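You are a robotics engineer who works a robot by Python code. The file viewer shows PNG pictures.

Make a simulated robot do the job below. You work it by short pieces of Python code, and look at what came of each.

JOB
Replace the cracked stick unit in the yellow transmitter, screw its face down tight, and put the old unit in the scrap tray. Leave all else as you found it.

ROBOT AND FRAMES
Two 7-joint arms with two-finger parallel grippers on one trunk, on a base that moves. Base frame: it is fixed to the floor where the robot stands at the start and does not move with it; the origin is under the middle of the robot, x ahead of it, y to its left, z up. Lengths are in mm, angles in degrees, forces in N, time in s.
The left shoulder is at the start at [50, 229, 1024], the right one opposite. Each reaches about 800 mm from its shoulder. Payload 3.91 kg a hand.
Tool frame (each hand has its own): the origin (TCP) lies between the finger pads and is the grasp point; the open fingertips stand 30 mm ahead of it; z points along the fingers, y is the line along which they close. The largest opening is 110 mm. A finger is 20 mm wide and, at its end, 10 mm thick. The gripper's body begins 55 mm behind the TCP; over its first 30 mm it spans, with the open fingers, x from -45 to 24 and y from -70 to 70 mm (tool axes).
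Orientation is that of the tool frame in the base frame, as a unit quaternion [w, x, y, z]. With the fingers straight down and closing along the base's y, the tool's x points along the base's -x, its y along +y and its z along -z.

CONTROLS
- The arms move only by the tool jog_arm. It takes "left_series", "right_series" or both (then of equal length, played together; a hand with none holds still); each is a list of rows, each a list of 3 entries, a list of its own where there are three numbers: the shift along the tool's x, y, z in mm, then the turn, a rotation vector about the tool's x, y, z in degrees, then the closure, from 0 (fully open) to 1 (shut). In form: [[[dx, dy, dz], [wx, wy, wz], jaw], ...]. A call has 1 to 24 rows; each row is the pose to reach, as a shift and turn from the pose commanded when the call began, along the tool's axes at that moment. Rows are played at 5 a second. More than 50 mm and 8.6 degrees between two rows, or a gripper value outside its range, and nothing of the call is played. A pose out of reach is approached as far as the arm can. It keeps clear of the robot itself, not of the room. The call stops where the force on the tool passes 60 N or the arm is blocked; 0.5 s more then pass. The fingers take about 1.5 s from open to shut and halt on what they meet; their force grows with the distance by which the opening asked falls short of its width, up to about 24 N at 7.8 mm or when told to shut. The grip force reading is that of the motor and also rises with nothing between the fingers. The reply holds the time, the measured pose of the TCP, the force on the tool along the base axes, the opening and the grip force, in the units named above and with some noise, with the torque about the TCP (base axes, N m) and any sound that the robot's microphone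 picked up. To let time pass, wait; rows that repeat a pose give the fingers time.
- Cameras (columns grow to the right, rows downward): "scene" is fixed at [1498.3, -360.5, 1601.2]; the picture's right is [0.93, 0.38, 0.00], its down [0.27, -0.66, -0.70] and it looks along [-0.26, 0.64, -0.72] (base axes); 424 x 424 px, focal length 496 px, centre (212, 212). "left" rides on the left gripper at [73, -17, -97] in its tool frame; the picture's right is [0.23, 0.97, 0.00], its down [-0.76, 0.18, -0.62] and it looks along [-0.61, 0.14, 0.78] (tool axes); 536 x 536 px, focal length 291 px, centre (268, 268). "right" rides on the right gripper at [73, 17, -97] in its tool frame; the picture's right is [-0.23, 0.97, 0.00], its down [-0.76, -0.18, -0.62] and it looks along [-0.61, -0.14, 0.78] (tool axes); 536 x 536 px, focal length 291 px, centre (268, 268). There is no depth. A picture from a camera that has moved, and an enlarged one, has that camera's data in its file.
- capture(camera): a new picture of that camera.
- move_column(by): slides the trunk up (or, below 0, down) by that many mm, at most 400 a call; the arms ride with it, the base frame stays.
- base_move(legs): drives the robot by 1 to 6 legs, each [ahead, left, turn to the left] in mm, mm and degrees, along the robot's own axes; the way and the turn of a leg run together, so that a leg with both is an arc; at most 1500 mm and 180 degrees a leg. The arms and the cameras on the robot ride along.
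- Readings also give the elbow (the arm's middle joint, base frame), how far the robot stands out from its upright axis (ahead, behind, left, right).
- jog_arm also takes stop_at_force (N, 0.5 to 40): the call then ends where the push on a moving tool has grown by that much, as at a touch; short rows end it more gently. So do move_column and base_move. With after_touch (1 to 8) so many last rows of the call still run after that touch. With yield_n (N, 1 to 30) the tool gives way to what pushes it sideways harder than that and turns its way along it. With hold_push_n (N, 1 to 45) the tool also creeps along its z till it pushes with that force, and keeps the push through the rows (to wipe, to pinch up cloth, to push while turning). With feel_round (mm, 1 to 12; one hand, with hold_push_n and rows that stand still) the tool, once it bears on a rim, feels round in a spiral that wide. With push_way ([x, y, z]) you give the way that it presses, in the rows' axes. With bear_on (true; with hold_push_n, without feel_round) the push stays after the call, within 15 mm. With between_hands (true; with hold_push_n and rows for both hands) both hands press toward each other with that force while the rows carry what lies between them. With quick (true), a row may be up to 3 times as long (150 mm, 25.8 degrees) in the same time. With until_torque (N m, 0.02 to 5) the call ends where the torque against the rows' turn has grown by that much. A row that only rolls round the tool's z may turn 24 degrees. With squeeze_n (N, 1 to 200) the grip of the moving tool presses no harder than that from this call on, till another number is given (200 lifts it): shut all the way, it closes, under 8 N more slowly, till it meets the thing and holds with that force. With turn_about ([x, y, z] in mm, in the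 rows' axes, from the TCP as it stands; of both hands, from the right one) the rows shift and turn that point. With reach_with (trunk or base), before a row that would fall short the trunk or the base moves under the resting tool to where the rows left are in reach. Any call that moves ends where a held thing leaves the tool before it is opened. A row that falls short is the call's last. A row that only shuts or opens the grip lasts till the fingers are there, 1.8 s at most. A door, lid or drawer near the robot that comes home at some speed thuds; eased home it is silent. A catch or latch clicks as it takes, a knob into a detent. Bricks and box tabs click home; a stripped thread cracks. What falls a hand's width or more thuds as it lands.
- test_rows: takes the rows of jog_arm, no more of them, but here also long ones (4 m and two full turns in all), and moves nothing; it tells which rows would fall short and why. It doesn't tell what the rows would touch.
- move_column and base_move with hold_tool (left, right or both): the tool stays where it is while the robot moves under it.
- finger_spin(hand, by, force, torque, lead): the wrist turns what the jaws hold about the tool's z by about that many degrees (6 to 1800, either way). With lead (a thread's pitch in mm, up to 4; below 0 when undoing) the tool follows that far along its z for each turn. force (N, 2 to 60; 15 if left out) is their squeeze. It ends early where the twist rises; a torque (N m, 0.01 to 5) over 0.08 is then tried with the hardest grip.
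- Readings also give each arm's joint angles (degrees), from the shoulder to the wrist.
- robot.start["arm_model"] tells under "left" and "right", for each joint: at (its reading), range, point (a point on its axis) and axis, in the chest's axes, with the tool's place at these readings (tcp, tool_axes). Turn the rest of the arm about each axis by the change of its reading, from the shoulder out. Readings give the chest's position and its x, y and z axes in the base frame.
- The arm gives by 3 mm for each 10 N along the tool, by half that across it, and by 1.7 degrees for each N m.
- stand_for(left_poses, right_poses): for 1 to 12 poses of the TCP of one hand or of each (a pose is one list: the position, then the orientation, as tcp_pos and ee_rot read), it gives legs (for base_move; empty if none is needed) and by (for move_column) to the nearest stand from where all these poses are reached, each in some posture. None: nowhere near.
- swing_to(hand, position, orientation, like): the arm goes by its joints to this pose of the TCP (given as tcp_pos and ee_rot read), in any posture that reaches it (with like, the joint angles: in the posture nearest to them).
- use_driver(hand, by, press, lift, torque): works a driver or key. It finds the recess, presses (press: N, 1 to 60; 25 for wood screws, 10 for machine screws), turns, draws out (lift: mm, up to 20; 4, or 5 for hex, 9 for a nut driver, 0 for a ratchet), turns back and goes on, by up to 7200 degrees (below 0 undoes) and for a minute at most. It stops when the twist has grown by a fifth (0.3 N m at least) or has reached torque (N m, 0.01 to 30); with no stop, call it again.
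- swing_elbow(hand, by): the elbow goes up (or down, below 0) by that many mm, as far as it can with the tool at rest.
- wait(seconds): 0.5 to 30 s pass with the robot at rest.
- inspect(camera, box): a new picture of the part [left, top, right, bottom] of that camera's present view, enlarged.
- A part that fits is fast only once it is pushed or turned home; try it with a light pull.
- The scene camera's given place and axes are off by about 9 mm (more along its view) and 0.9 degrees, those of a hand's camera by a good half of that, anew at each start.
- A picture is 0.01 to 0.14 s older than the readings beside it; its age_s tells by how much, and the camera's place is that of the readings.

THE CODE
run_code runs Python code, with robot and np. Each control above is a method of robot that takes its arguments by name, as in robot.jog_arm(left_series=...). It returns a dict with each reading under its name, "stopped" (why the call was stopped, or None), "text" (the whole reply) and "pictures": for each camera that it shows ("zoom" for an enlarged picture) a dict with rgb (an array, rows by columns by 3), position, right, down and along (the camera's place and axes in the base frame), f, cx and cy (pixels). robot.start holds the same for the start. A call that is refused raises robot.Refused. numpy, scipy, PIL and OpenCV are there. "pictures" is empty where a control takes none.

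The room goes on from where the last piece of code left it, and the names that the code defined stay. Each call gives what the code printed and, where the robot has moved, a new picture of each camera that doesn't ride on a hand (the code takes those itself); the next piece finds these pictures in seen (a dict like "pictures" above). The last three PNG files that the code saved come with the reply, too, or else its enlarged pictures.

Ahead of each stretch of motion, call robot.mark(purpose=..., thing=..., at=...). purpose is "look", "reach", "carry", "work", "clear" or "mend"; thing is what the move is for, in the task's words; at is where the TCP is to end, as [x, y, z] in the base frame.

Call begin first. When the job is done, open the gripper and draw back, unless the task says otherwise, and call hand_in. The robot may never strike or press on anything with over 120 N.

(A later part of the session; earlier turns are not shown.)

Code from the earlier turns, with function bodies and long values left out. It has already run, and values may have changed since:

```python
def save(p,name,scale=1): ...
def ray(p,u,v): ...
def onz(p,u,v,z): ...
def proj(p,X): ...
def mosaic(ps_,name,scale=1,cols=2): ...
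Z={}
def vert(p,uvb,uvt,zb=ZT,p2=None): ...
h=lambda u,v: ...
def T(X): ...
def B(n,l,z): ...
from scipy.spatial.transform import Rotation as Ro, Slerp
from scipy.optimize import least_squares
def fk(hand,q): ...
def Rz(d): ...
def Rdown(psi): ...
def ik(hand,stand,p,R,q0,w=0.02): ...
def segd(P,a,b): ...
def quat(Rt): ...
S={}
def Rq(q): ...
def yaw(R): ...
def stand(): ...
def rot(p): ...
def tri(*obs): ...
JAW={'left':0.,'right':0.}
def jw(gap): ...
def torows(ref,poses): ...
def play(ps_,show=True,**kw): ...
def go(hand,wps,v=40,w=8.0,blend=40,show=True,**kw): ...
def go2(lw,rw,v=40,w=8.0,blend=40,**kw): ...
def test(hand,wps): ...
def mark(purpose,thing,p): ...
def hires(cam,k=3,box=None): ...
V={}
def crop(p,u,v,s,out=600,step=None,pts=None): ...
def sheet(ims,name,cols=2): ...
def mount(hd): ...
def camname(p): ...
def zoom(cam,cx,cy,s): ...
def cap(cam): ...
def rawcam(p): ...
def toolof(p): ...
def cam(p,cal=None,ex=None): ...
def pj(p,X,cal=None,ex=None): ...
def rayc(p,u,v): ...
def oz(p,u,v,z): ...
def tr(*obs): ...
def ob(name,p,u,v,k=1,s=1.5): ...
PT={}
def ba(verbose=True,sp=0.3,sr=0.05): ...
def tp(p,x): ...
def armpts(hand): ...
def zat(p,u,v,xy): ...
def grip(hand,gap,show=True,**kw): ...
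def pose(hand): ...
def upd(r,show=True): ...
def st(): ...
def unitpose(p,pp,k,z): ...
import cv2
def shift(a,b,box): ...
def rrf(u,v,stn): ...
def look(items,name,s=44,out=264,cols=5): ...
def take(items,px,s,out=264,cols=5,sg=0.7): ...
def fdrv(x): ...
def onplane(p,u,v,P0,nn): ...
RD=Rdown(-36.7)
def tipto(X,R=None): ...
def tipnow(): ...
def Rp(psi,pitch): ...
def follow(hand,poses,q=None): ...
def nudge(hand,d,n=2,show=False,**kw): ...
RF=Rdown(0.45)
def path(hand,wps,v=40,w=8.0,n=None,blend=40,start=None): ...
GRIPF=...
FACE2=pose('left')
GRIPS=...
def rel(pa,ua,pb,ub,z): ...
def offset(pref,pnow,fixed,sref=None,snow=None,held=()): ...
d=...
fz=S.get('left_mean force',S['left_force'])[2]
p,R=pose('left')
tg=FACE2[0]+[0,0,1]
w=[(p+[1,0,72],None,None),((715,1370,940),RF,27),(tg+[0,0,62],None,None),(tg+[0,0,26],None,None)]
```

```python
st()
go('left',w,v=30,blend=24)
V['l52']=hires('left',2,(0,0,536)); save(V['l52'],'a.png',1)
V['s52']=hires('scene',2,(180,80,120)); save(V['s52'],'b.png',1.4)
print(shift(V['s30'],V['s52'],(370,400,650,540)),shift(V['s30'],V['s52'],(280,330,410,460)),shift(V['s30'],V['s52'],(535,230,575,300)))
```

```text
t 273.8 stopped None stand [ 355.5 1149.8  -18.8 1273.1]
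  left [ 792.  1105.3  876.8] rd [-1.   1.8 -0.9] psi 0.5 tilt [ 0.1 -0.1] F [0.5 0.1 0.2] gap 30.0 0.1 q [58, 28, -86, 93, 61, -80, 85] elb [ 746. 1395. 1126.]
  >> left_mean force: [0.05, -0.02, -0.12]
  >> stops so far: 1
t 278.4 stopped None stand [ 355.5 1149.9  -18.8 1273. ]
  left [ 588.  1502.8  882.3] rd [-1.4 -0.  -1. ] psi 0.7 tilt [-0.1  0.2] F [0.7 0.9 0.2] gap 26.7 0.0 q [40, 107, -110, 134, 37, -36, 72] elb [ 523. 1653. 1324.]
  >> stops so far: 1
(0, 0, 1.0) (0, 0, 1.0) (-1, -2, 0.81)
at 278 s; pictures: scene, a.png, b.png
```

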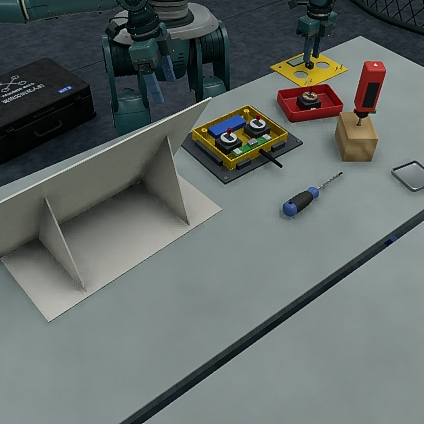

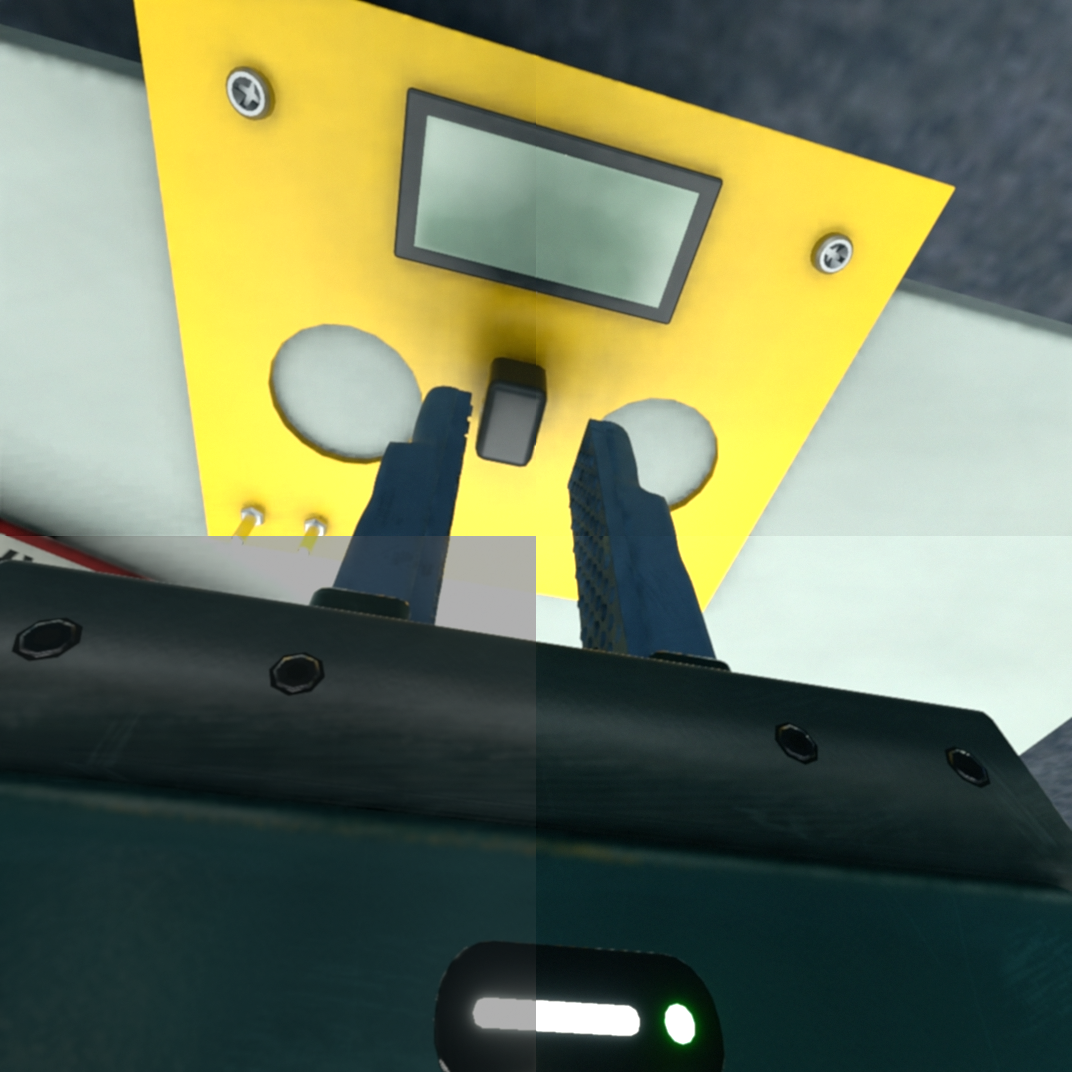

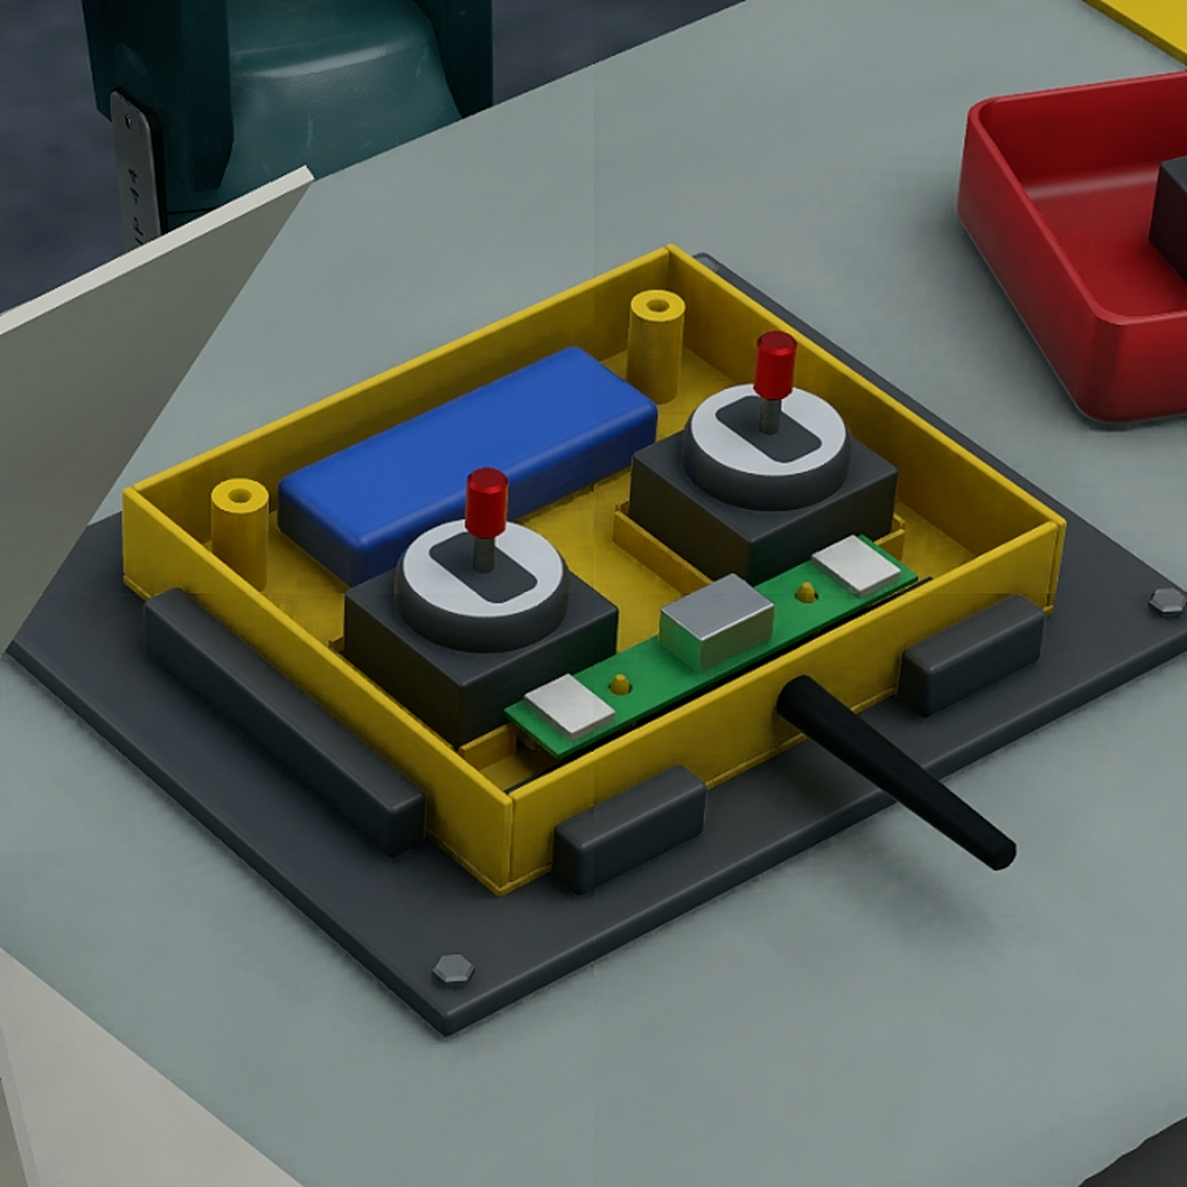

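```python
x2=lambda uv:(2*uv[0],2*uv[1])
d=offset(V['l30'],V['l52'],[(x2(a_),x2(b_),823.4) for a_,b_ in zip([(424,114),(748,207),(694,337),(411,269)],[(428,115),(700,194),(658,309),(414,247)])])
p,R=pose('left')
go('left',[(p-d+[0,0,14],RF,None),(p-d+[0,0,-0.5],None,None)],v=7,blend=3,stop_at_force=4)
grip('left',0); V['l53']=hires('left',2,(0,0,536)); print(shift(V['l30'],V['l53'],(380,70,470,150)),shift(V['l30'],V['l53'],(660,290,740,370)))
mark('carry','face back onto the transmitter',GRIPF[0])
p,R=pose('left')
w=[(p+[0,0,66],None,None),((700,1350,950),RF,None),(GRIPF[0]+[0,0,56],None,None),(GRIPF[0]+[0,0,22],None,None)]
test('left',w)
go('left',w,v=22,blend=12)
V['l54']=hires('left',2,(0,0,536)); save(V['l54'],'a.png',1)
V['s54']=hires('scene',2,(180,80,120)); save(V['s54'],'b.png',1.4)
V['r54']=zoom('right',325,175,110); save(V['r54'],'c.png',2)
```

```text
offset [-2.1  3.  25.8] by pose [-2.   2.9 25.3] rms 0.69
t 280.0 stopped None stand [ 355.5 1149.8  -18.8 1273. ]
  left [ 590.8 1499.2  856.3] rd [-0.8 -1.8 -1.5] psi 0.1 tilt [-0.1  0.3] F [-0.6  0.6  0.4] gap 26.7 0.0 q [41, 101, -113, 130, 32, -36, 77] elb [ 545. 1653. 1298.]
  >> stops so far: 1
t 280.8 stopped None stand [ 355.5 1149.8  -18.8 1273. ]
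  left [ 590.7 1499.3  856.3] rd [-0.7 -1.8 -1.5] psi 0.1 tilt [-0.1  0.3] F [0.1 0.5 0. ] gap 15.3 24.4 q [41, 101, -113, 130, 32, -36, 77] elb [ 545. 1653. 1298.]
  >> left_mean force: [0.3, 0.13, -0.04]
  >> stops so far: 1
(0, -2, 1.0) (1, -1, 1.0)
every row is in reach
t 287.0 stopped None stand [ 355.6 1149.9  -18.8 1272.7]
  left [ 742.9 1103.2  918.6] rd [-0.3  1.2 -0.7] psi 0.7 tilt [ 0.2 -0.2] F [ 0.4 -0.6 -1.9] gap 15.3 24.1 q [59, 30, -85, 106, 61, -87, 95] elb [ 745. 1405. 1131.]
  >> stops so far: 1
at 287 s; pictures: scene, a.png, b.png, c.png
```

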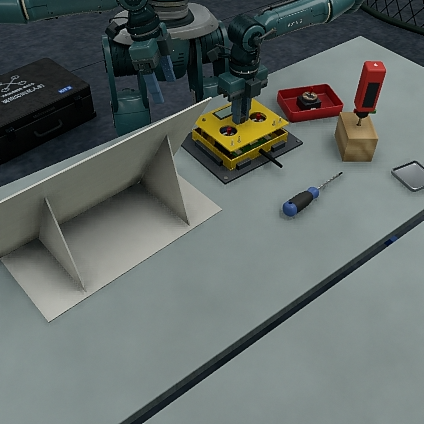

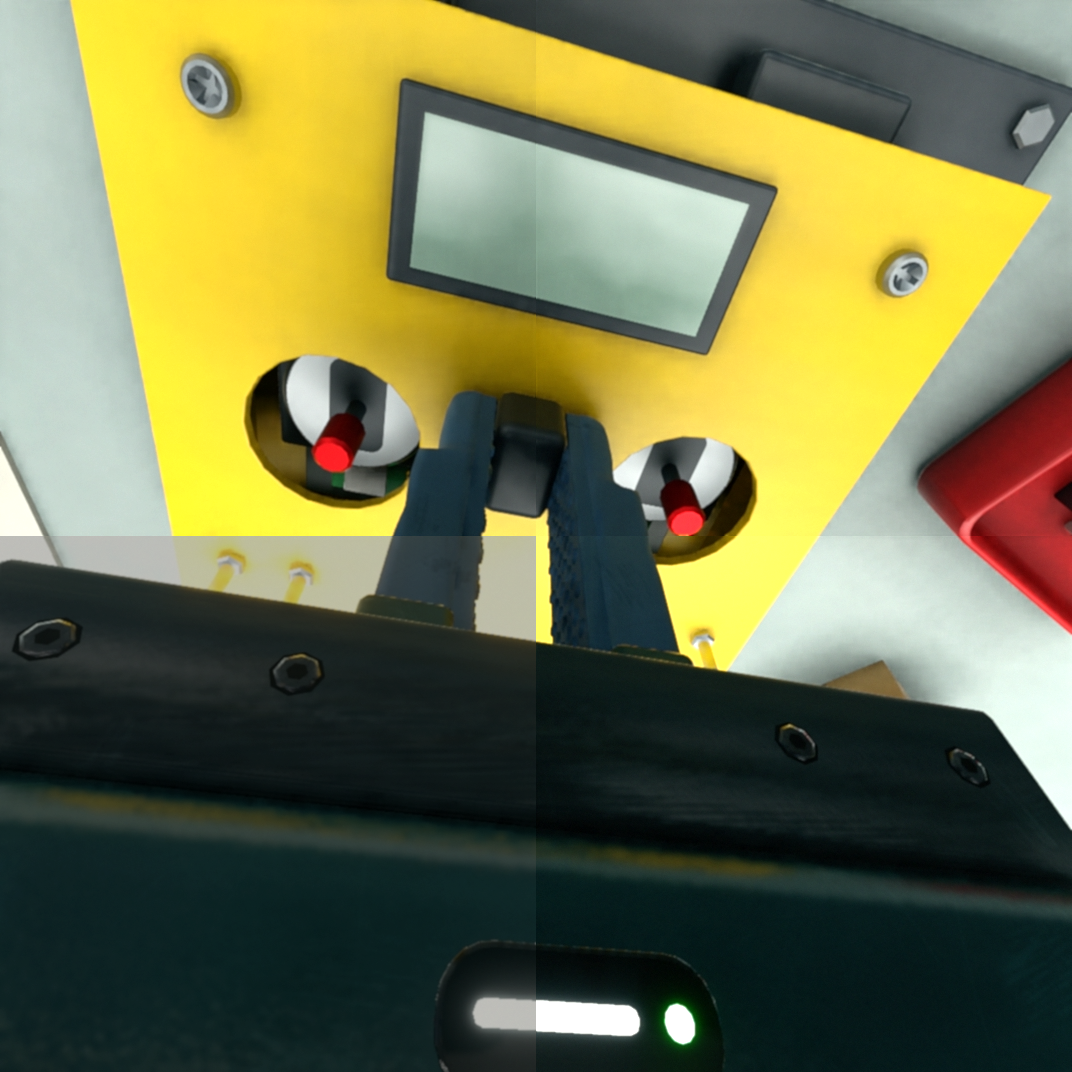

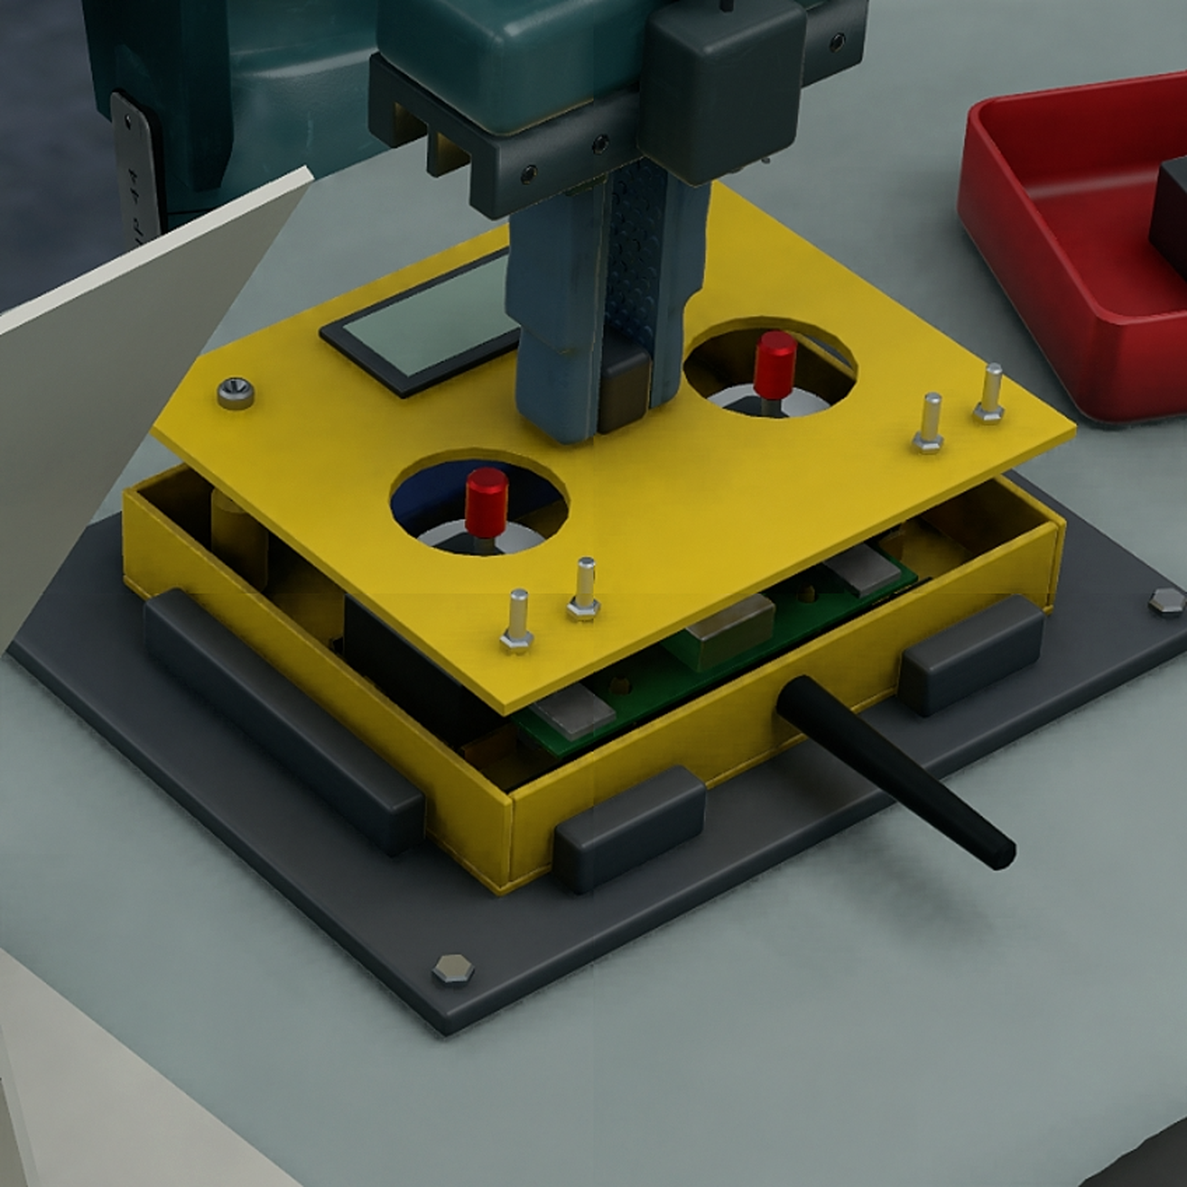

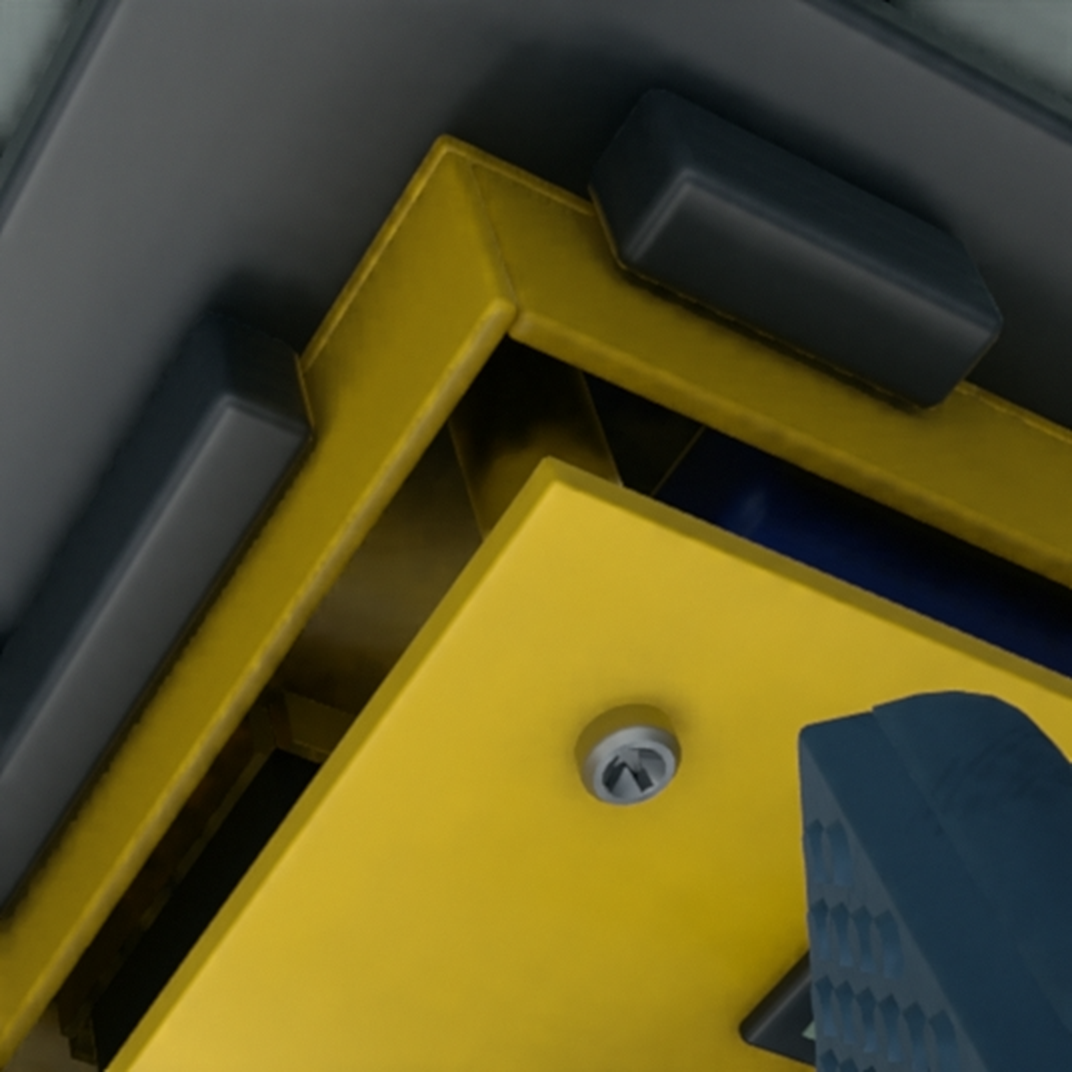

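```python
def gray(p): return cv2.cvtColor(np.asarray(p['rgb']).astype(np.uint8),cv2.COLOR_RGB2GRAY).astype(np.float32)
def track(pa,uv,pb,guess,r=16,s=14):
    u,v=int(round(uv[0])),int(round(uv[1])); gu,gv=int(round(guess[0])),int(round(guess[1]))
    A=np.asarray(pa['rgb'])[v-r:v+r,u-r:u+r].astype(np.float32); Bm=np.asarray(pb['rgb'])[gv-r-s:gv+r+s,gu-r-s:gu+r+s].astype(np.float32)
    m=cv2.matchTemplate(Bm,A,cv2.TM_CCOEFF_NORMED); _,val,_,(x,y)=cv2.minMaxLoc(m)
    sp=lambda a,b,c:0.5*(a-c)/(a-2*b+c)
    dx=sp(*m[y,x-1:x+2]) if 0<x<2*s else 0; dy=sp(*m[y-1:y+2,x]) if 0<y<2*s else 0
    return np.array([gu-s+x+dx+uv[0]-u,gv-s+y+dy+uv[1]-v]),val
FF=[oz(Z['txL'],*h(*uv),z) for uv,z in [((631,583),862),((712,543),862),((424,198),861.2),((501,259),861.2)]]+[oz(Z['txR'],*h(*uv),z) for uv,z in [((559,460),862),((632,423),862)]]
FC=np.array([742.4,1104.6,859.7]); CNR=oz(V['r54'],497/2,297/2,856.6)
LFIX=[PT['boltNL'],PT['redR']]
def facepose(rc=None,rp=None,lfix=None):
    ps_=hires('scene',3,(140,70,210)); d0=pose('left')[0]-GRIPF[0]
    obs=[track(V['s0'],pj(V['s0'],X),ps_,pj(ps_,X+d0)) for X in FF]
    def f(x):
        R=Ro.from_rotvec(np.radians(x[3:])).as_matrix(); M=lambda X:FC+x[:3]+R@(X-FC)
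        r=[(pj(ps_,M(X))-o)/0.3 for X,(o,v) in zip(FF,obs) if v>0.8]
        if rc is not None: r.append((pj(V['r54'],M(CNR))-np.array(rc)/2)/1.0)
        return np.r_[np.ravel(r),x[3:5]/0.2]
    s=least_squares(f,np.r_[d0,0,0,0]); print('face offset',np.round(s.x,2).tolist(),'sd',np.round(np.sqrt(np.diag(np.linalg.inv(s.jac.T@s.jac))),2).tolist(),'by pose',d0,'rms',s.fun.std().round(2),[round(v,2) for o,v in obs]); return s.x
x=facepose((549,455))
print(offset(V['l27'],V['l54'],[(x2(pj(V['l27'],PT['redR'])),x2((331,456)),891.7),(x2(pj(V['l27'],PT['boltNL'])),x2((1035,126)),829.7)]))
```

```text
face offset [-0.77, -0.69, 24.68, -0.18, -0.25, 0.15] sd [0.14, 0.12, 0.14, 0.06, 0.07, 0.05] by pose [ 0.5 -1.9 23.5] rms 0.7 [0.93, 0.85, 0.98, 0.97, 0.95, 0.91]
offset [-0.1 -1.3 22.4] by pose [ 0.5 -1.9 23.5] rms 0.12
[-0.1 -1.3 22.4]
at 287 s; pictures: 575_zoom.png, 576_zoom.png, 577_zoom.png
```

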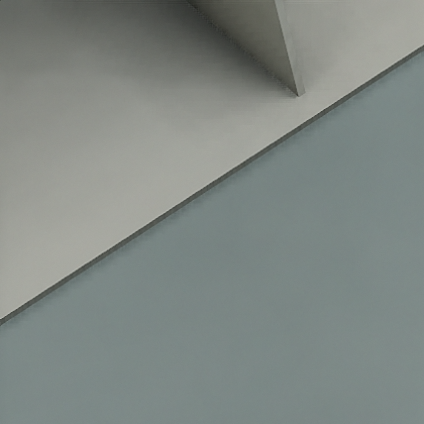

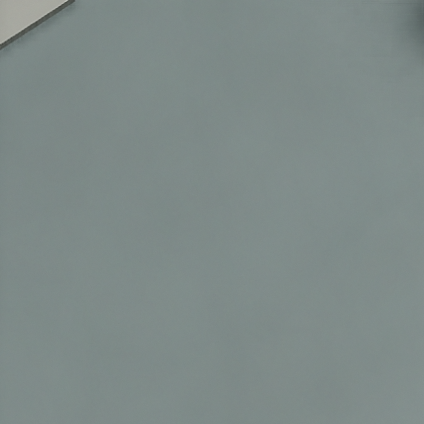

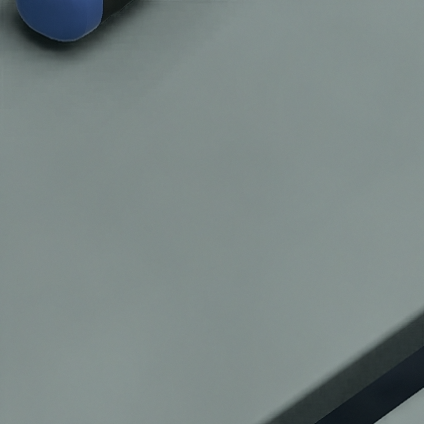

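```python
def nudge6(hand,d,rv,n=3,show=True,**kw):
    R=pose(hand)[1]; dt=R.T@np.array(d,float); rt=R.T@np.array(rv,float)
    rows=[[[float(x) for x in dt*(i+1)/n],[float(x) for x in rt*(i+1)/n],JAW[hand]] for i in range(n)]
    return upd(robot.jog_arm(**{hand+'_series':rows},**kw),show)
nudge6('left',[0.4,0.8,-11.5],[0.18,0.22,-0.18],4,stop_at_force=3)
V['r55']=zoom('right',325,175,110); save(V['r55'],'c.png',2)
V['l55']=hires('left',2,(0,0,536)); save(V['l55'],'a.png',1)
```

```text
t 288.2 stopped None stand [ 355.5 1149.8  -18.8 1272.7]
  left [ 742.4 1104.3  906.7] rd [-1.   0.2  0.6] psi 0.3 tilt [ 0.2 -0. ] F [ 0.7 -0.2 -1.5] gap 15.3 24.1 q [58, 30, -86, 105, 60, -86, 94] elb [ 747. 1402. 1128.]
  >> stops so far: 1
at 288 s; pictures: scene, c.png, a.png
```

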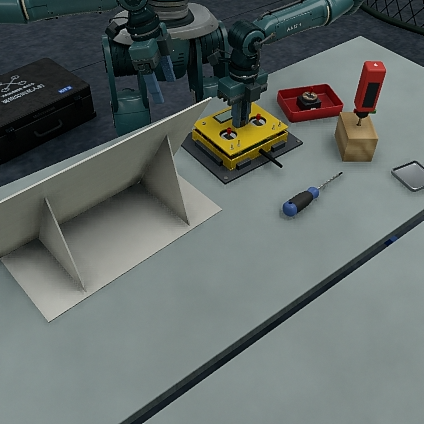

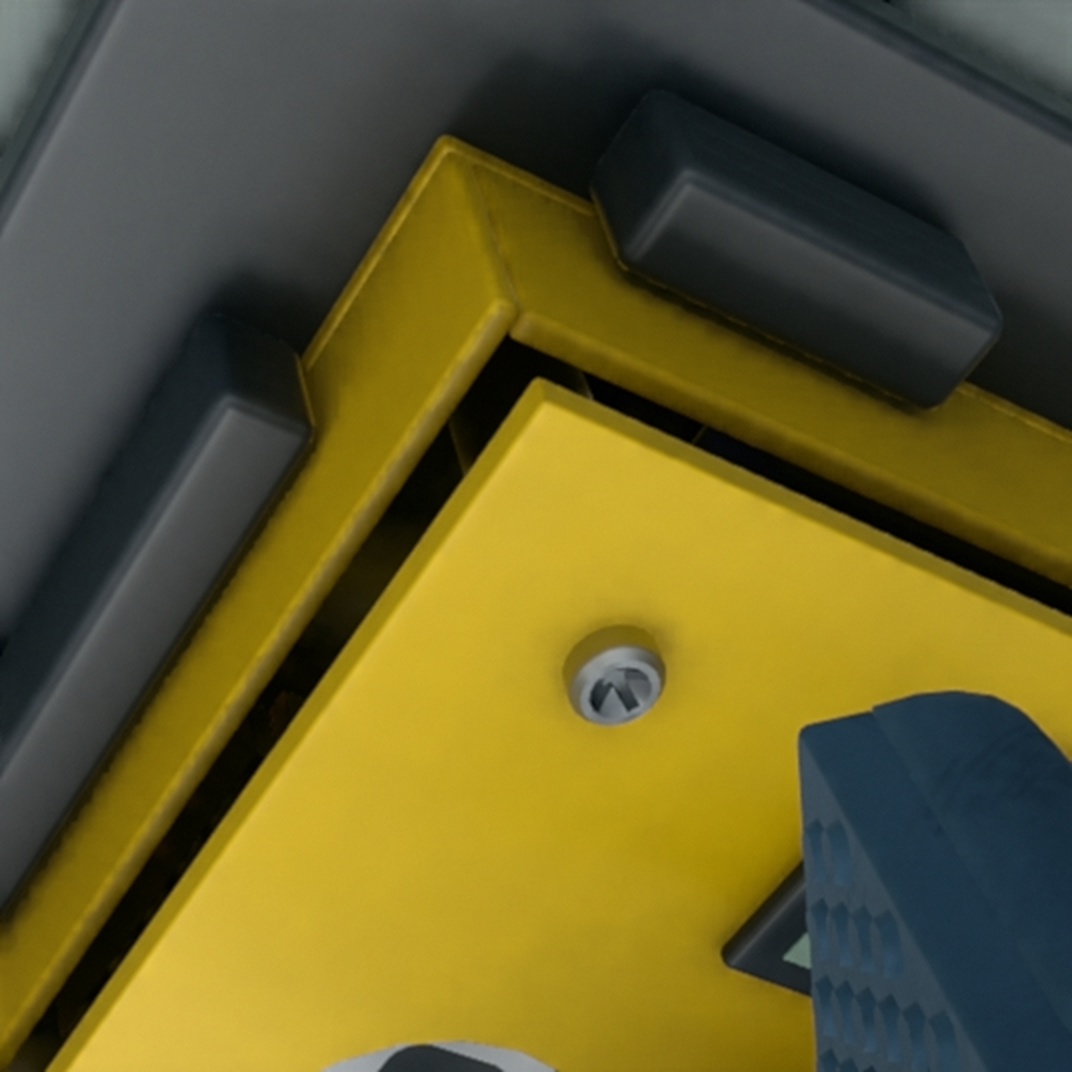

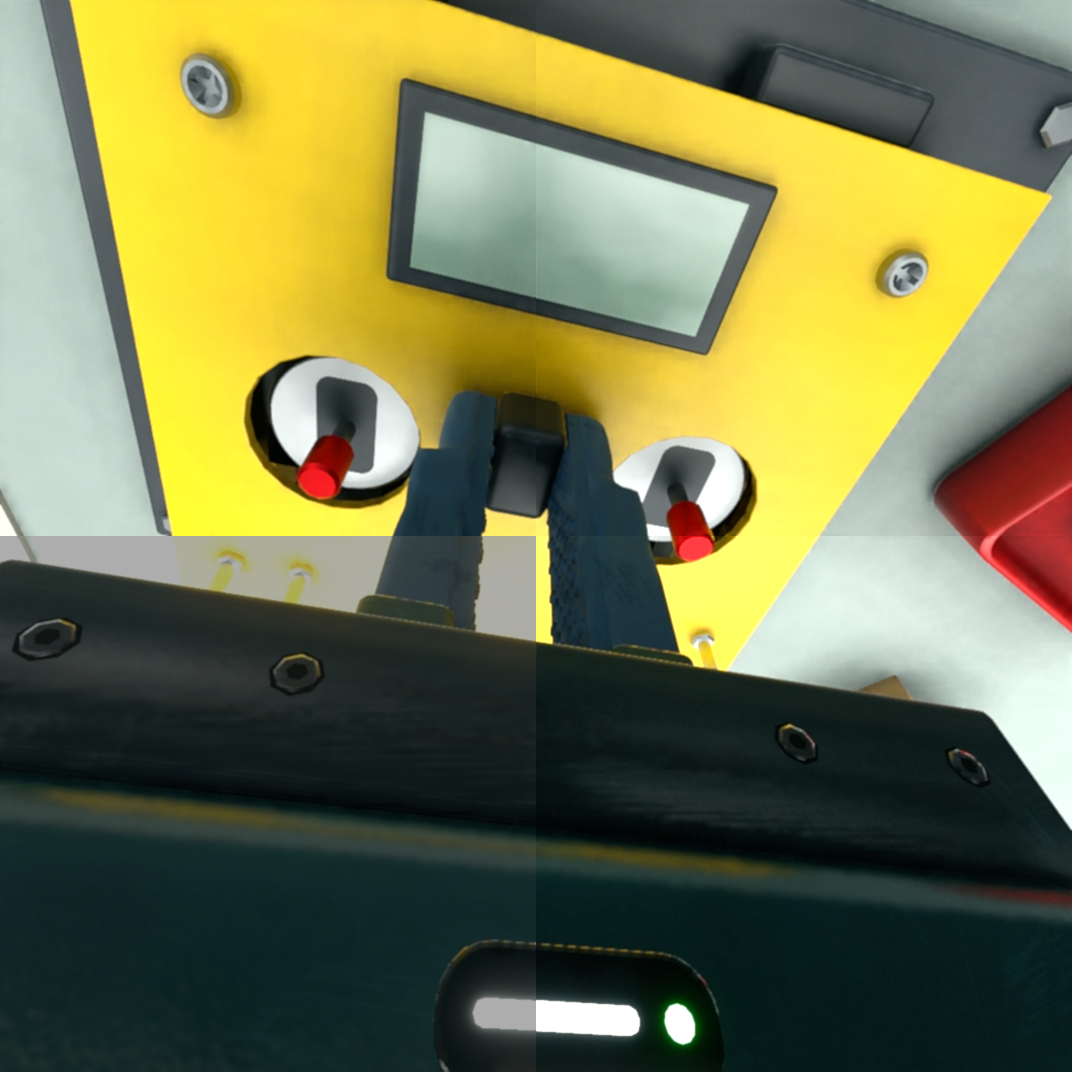

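```python
x=facepose((537,375))
nudge6('left',[-x[0]*.7,-x[1]*.7,6.0-x[2]],-x[3:]*.7,4,stop_at_force=3)
V['r56']=zoom('right',325,175,110)
uv,val=track(V['r55'],(615/2,680/2),V['r56'],(607/2,640/2),30,20); print(uv*2,val)
save(V['r56'],'c.png',2)
```

```text
face offset [-0.77, -0.15, 13.57, -0.12, -0.23, -0.26] sd [0.14, 0.12, 0.14, 0.06, 0.07, 0.05] by pose [ 0.1 -0.8 11.7] rms 0.48 [0.93, 0.88, 0.98, 0.96, 0.96, 0.93]
t 289.3 stopped None stand [ 355.5 1149.8  -18.8 1272.7]
  left [ 742.4 1104.   898.6] rd [ 0.1  0.  -0.2] psi 0.7 tilt [-0.2  0.2] F [-1.  -0.3 -1. ] gap 15.3 23.4 q [58, 29, -86, 104, 60, -85, 94] elb [ 743. 1404. 1124.]
  >> stops so far: 1
[589.2 632.4] 0.9830006957054138
at 289 s; pictures: scene, c.png
```

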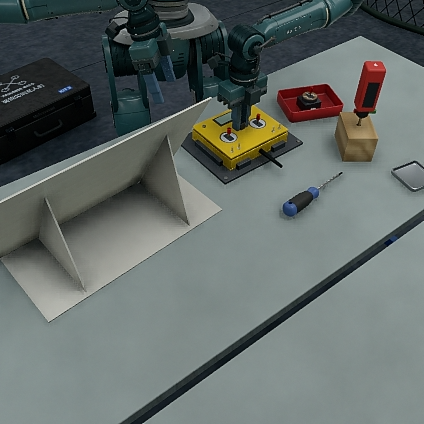

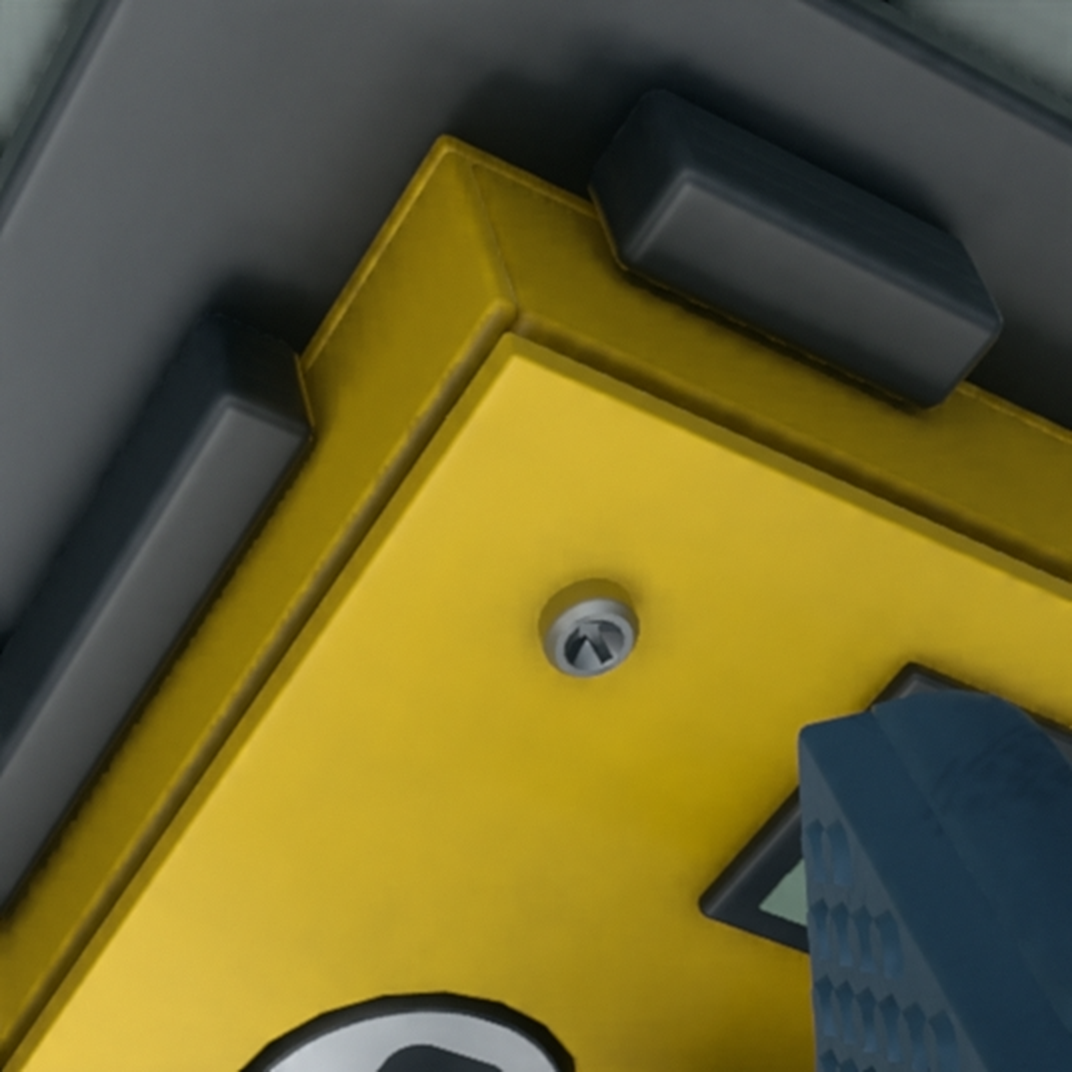

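```python
x=facepose((509,332))
if np.abs(x[:2]).max()<1.0 and abs(x[5])<0.4:
    R=pose('left')[1]; rows=[]
    for i,z in enumerate((0.8,2,3.2,4.4,5.6,6.8,8)):
        rows.append([[float(v) for v in R.T@[-x[0]*.6,-x[1]*.6,-z]],[float(v) for v in R.T@(-x[3:]*.5)],1])
    upd(robot.jog_arm(left_series=rows,stop_at_force=3))
V['r57']=zoom('right',325,175,110); save(V['r57'],'c.png',2)
V['l57']=hires('left',2,(0,0,536)); save(V['l57'],'a.png',1)
V['s57']=zoom('scene',228,135,70); save(V['s57'],'b.png',2)
```

```text
face offset [-0.47, -0.06, 5.78, 0.13, 0.1, 0.21] sd [0.14, 0.12, 0.14, 0.06, 0.07, 0.05] by pose [ 0.1 -1.   3.6] rms 0.52 [0.94, 0.9, 0.99, 0.98, 0.97, 0.92]
t 291.3 stopped stopped in row 7 (left hand): the force on the tool changed by as much as was asked; the commanded pose now lies on the row's line, as far along as the tool got stand [ 355.4 1149.9  -18.8 1272.7]
  left [ 744.6 1104.4  893.7] rd [-1.4 -0.  -0.2] psi 0.8 tilt [-0.1  0.1] F [-0.6  0.7  0.8] gap 15.3 24.0 q [57, 29, -86, 103, 59, -85, 94] elb [ 739. 1405. 1121.]
  >> stops so far: 1
  >> stopped in row 7 (left hand): the force on the tool changed by as much as was asked; the commanded pose now lies on the row's line, as far along as the tool got
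at 291 s; pictures: scene, c.png, a.png, b.png
```

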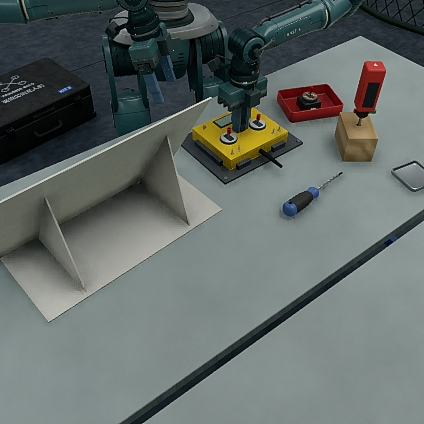

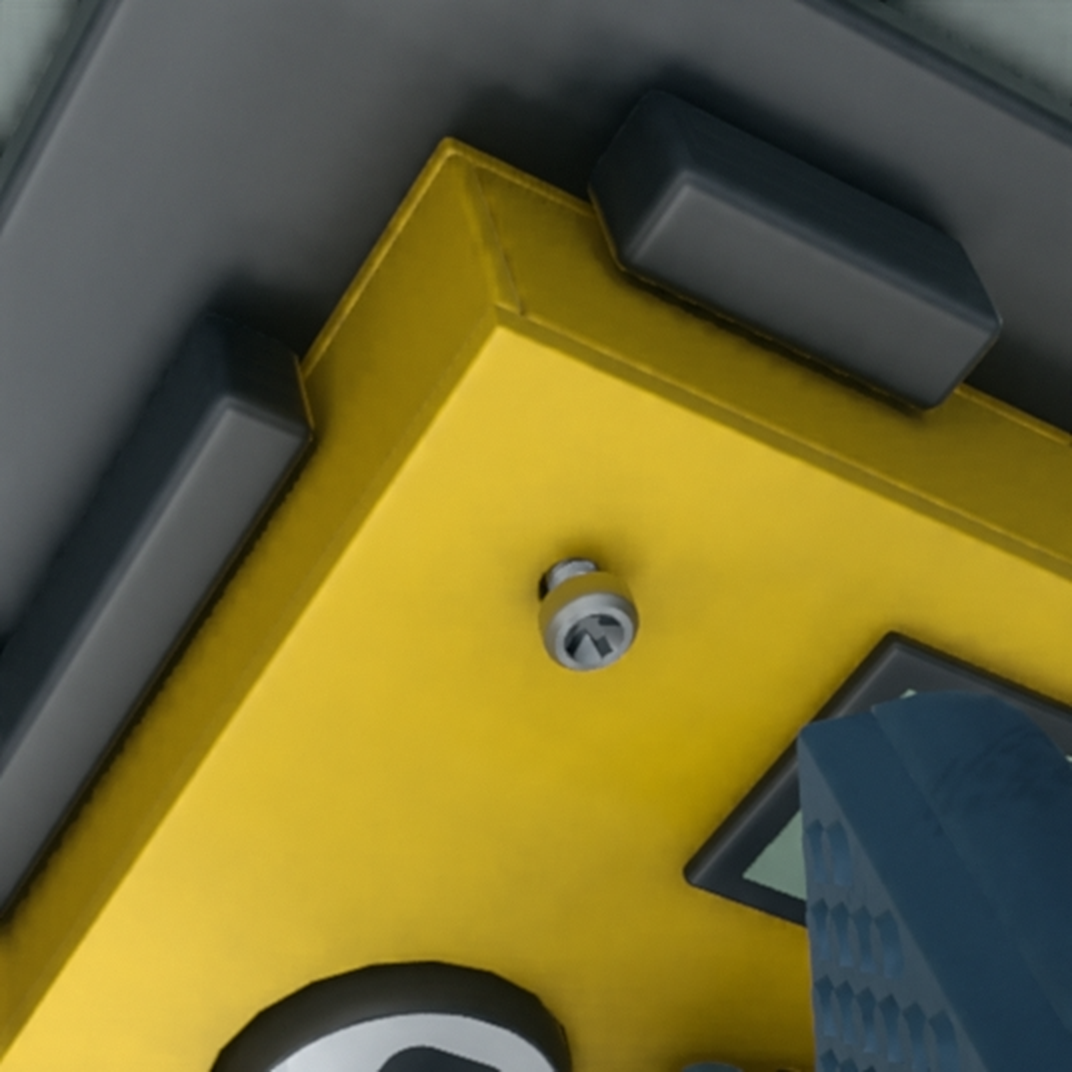

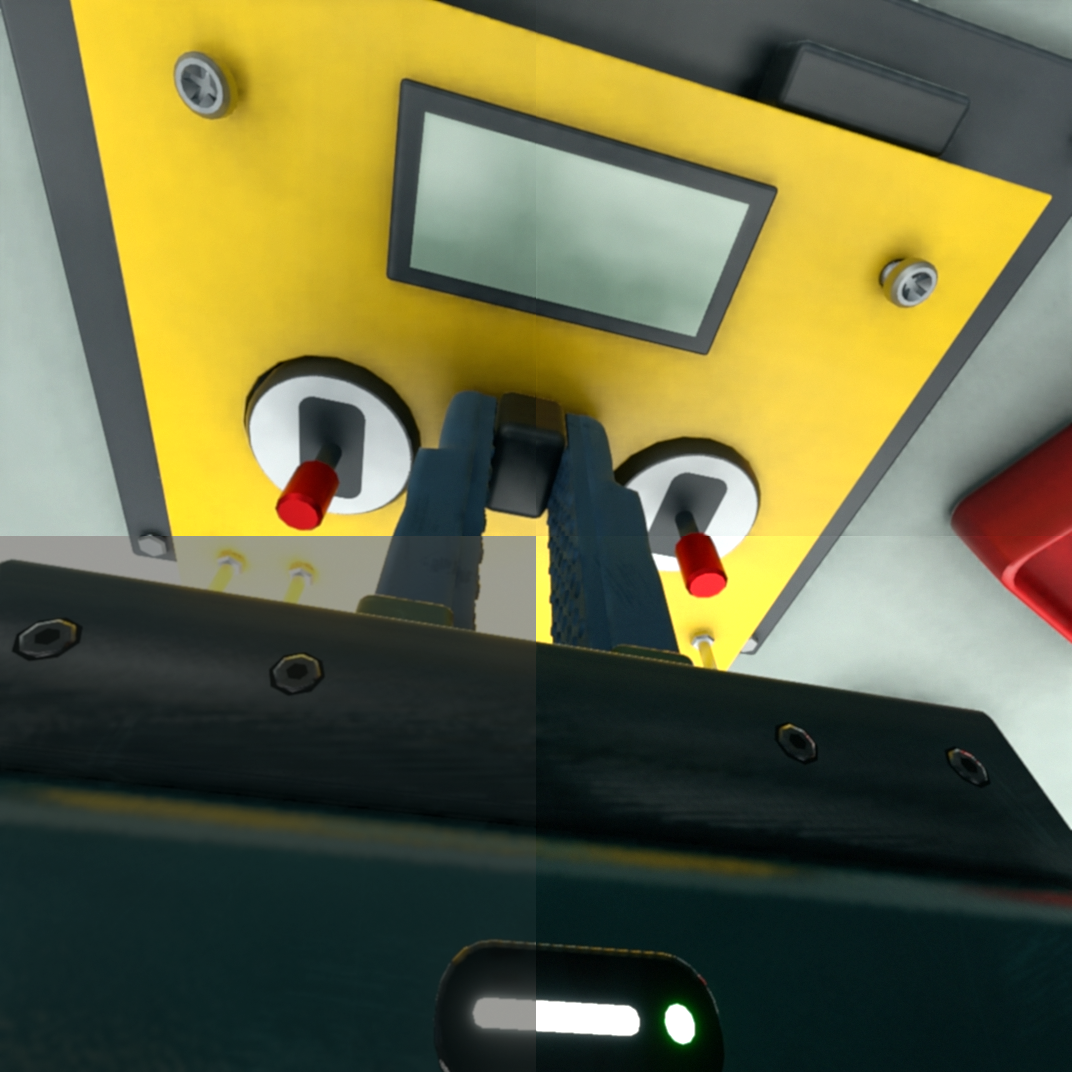

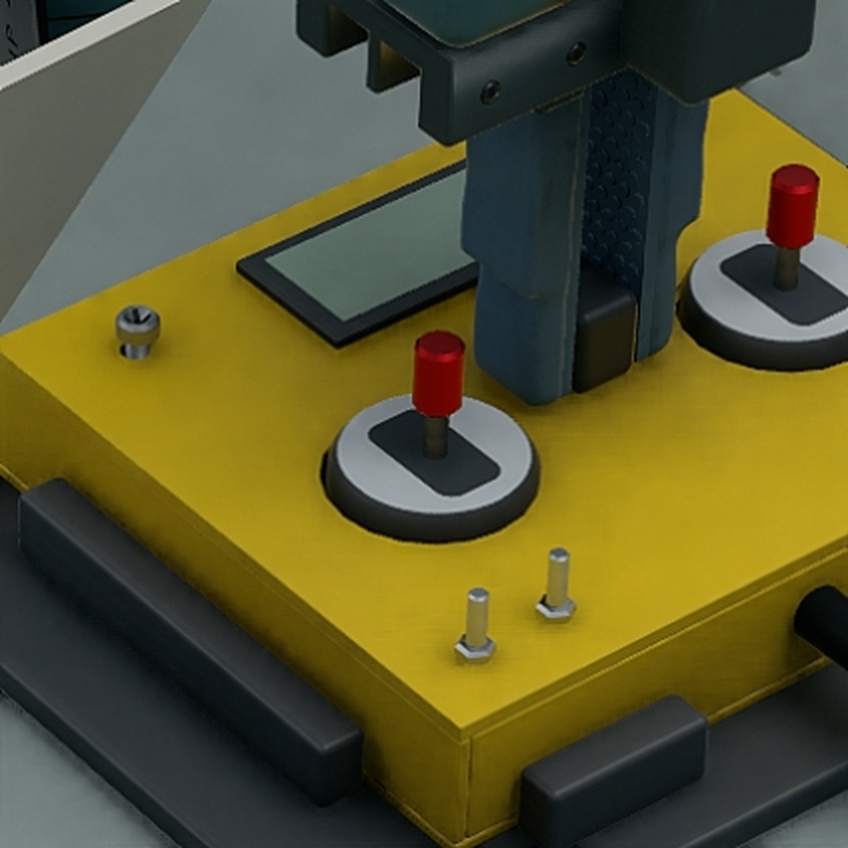

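```python
x=facepose((497,302))
for nm,uv in [('scrR',(199,85)),('scrL',(917,284)),('redR',(300,511)),('bolt',(151,545)),('disp',(424,113)),('disp2',(748,205))]:
    o,v=track(V['l57'],uv,V['l27'],uv,20,12); print(nm,np.array(uv)-o,round(v,2))
sheet([crop(V['l27'],205,88,100,400),crop(V['l27'],912,284,100,400),crop(V['l57'],205,88,100,400),crop(V['l57'],912,284,100,400)],'a.png')
```

```text
face offset [0.0, 0.05, -0.29, 0.03, 0.06, 0.2] sd [0.14, 0.12, 0.15, 0.07, 0.07, 0.05] by pose [ 2.3 -0.6 -1.3] rms 0.88 [0.92, 0.91, 0.98, 0.98, 0.98, 0.98]
scrR [ 5.  -3.2] 0.96
scrL [3.2 2.5] 0.94
redR [ 2.5 -0.4] 0.98
bolt [-2.7 -0.1] 0.99
disp [ 1.2 -2.5] 1.0
disp2 [ 1.4 -0.6] 1.0
at 291 s; pictures: a.png
```

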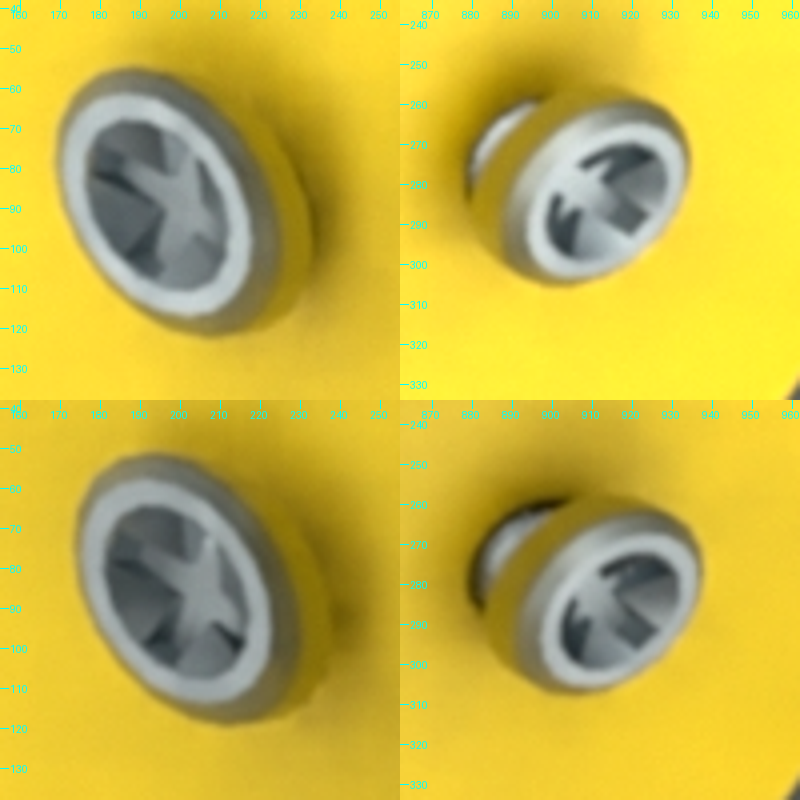

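```python
mark('clear','face of the transmitter',GRIPF[0]+[0,0,60])
grip('left',21.5,False)
mark('reach','electric driver',(923.3,1320.3,996))
p,R=pose('left')
w=[(p+[0,0,70],None,None),((825,1215,1090),Rdown(-22),60),((923.3,1320.3,1112),RD,62),((923.3,1320.3,1090),None,None)]
go('left',w,v=30,blend=22)
V['l58']=zoom('left',266,215,134); save(V['l58'],'a.png',2)
V['s58']=zoom('scene',228,125,70); save(V['s58'],'b.png',2)
```

```text
t 295.5 stopped None stand [ 354.4 1149.8  -18.8 1271. ]
  left [ 921.8 1321.8 1089.8] rd [-0.4  0.5 -1. ] psi -36.4 tilt [-0.   0.1] F [-0.4 -0.3  0.7] gap 63.0 0.1 q [77, 60, -71, 94, 84, -98, 15] elb [ 719. 1539. 1238.]
  >> stops so far: 1
at 296 s; pictures: scene, a.png, b.png
```

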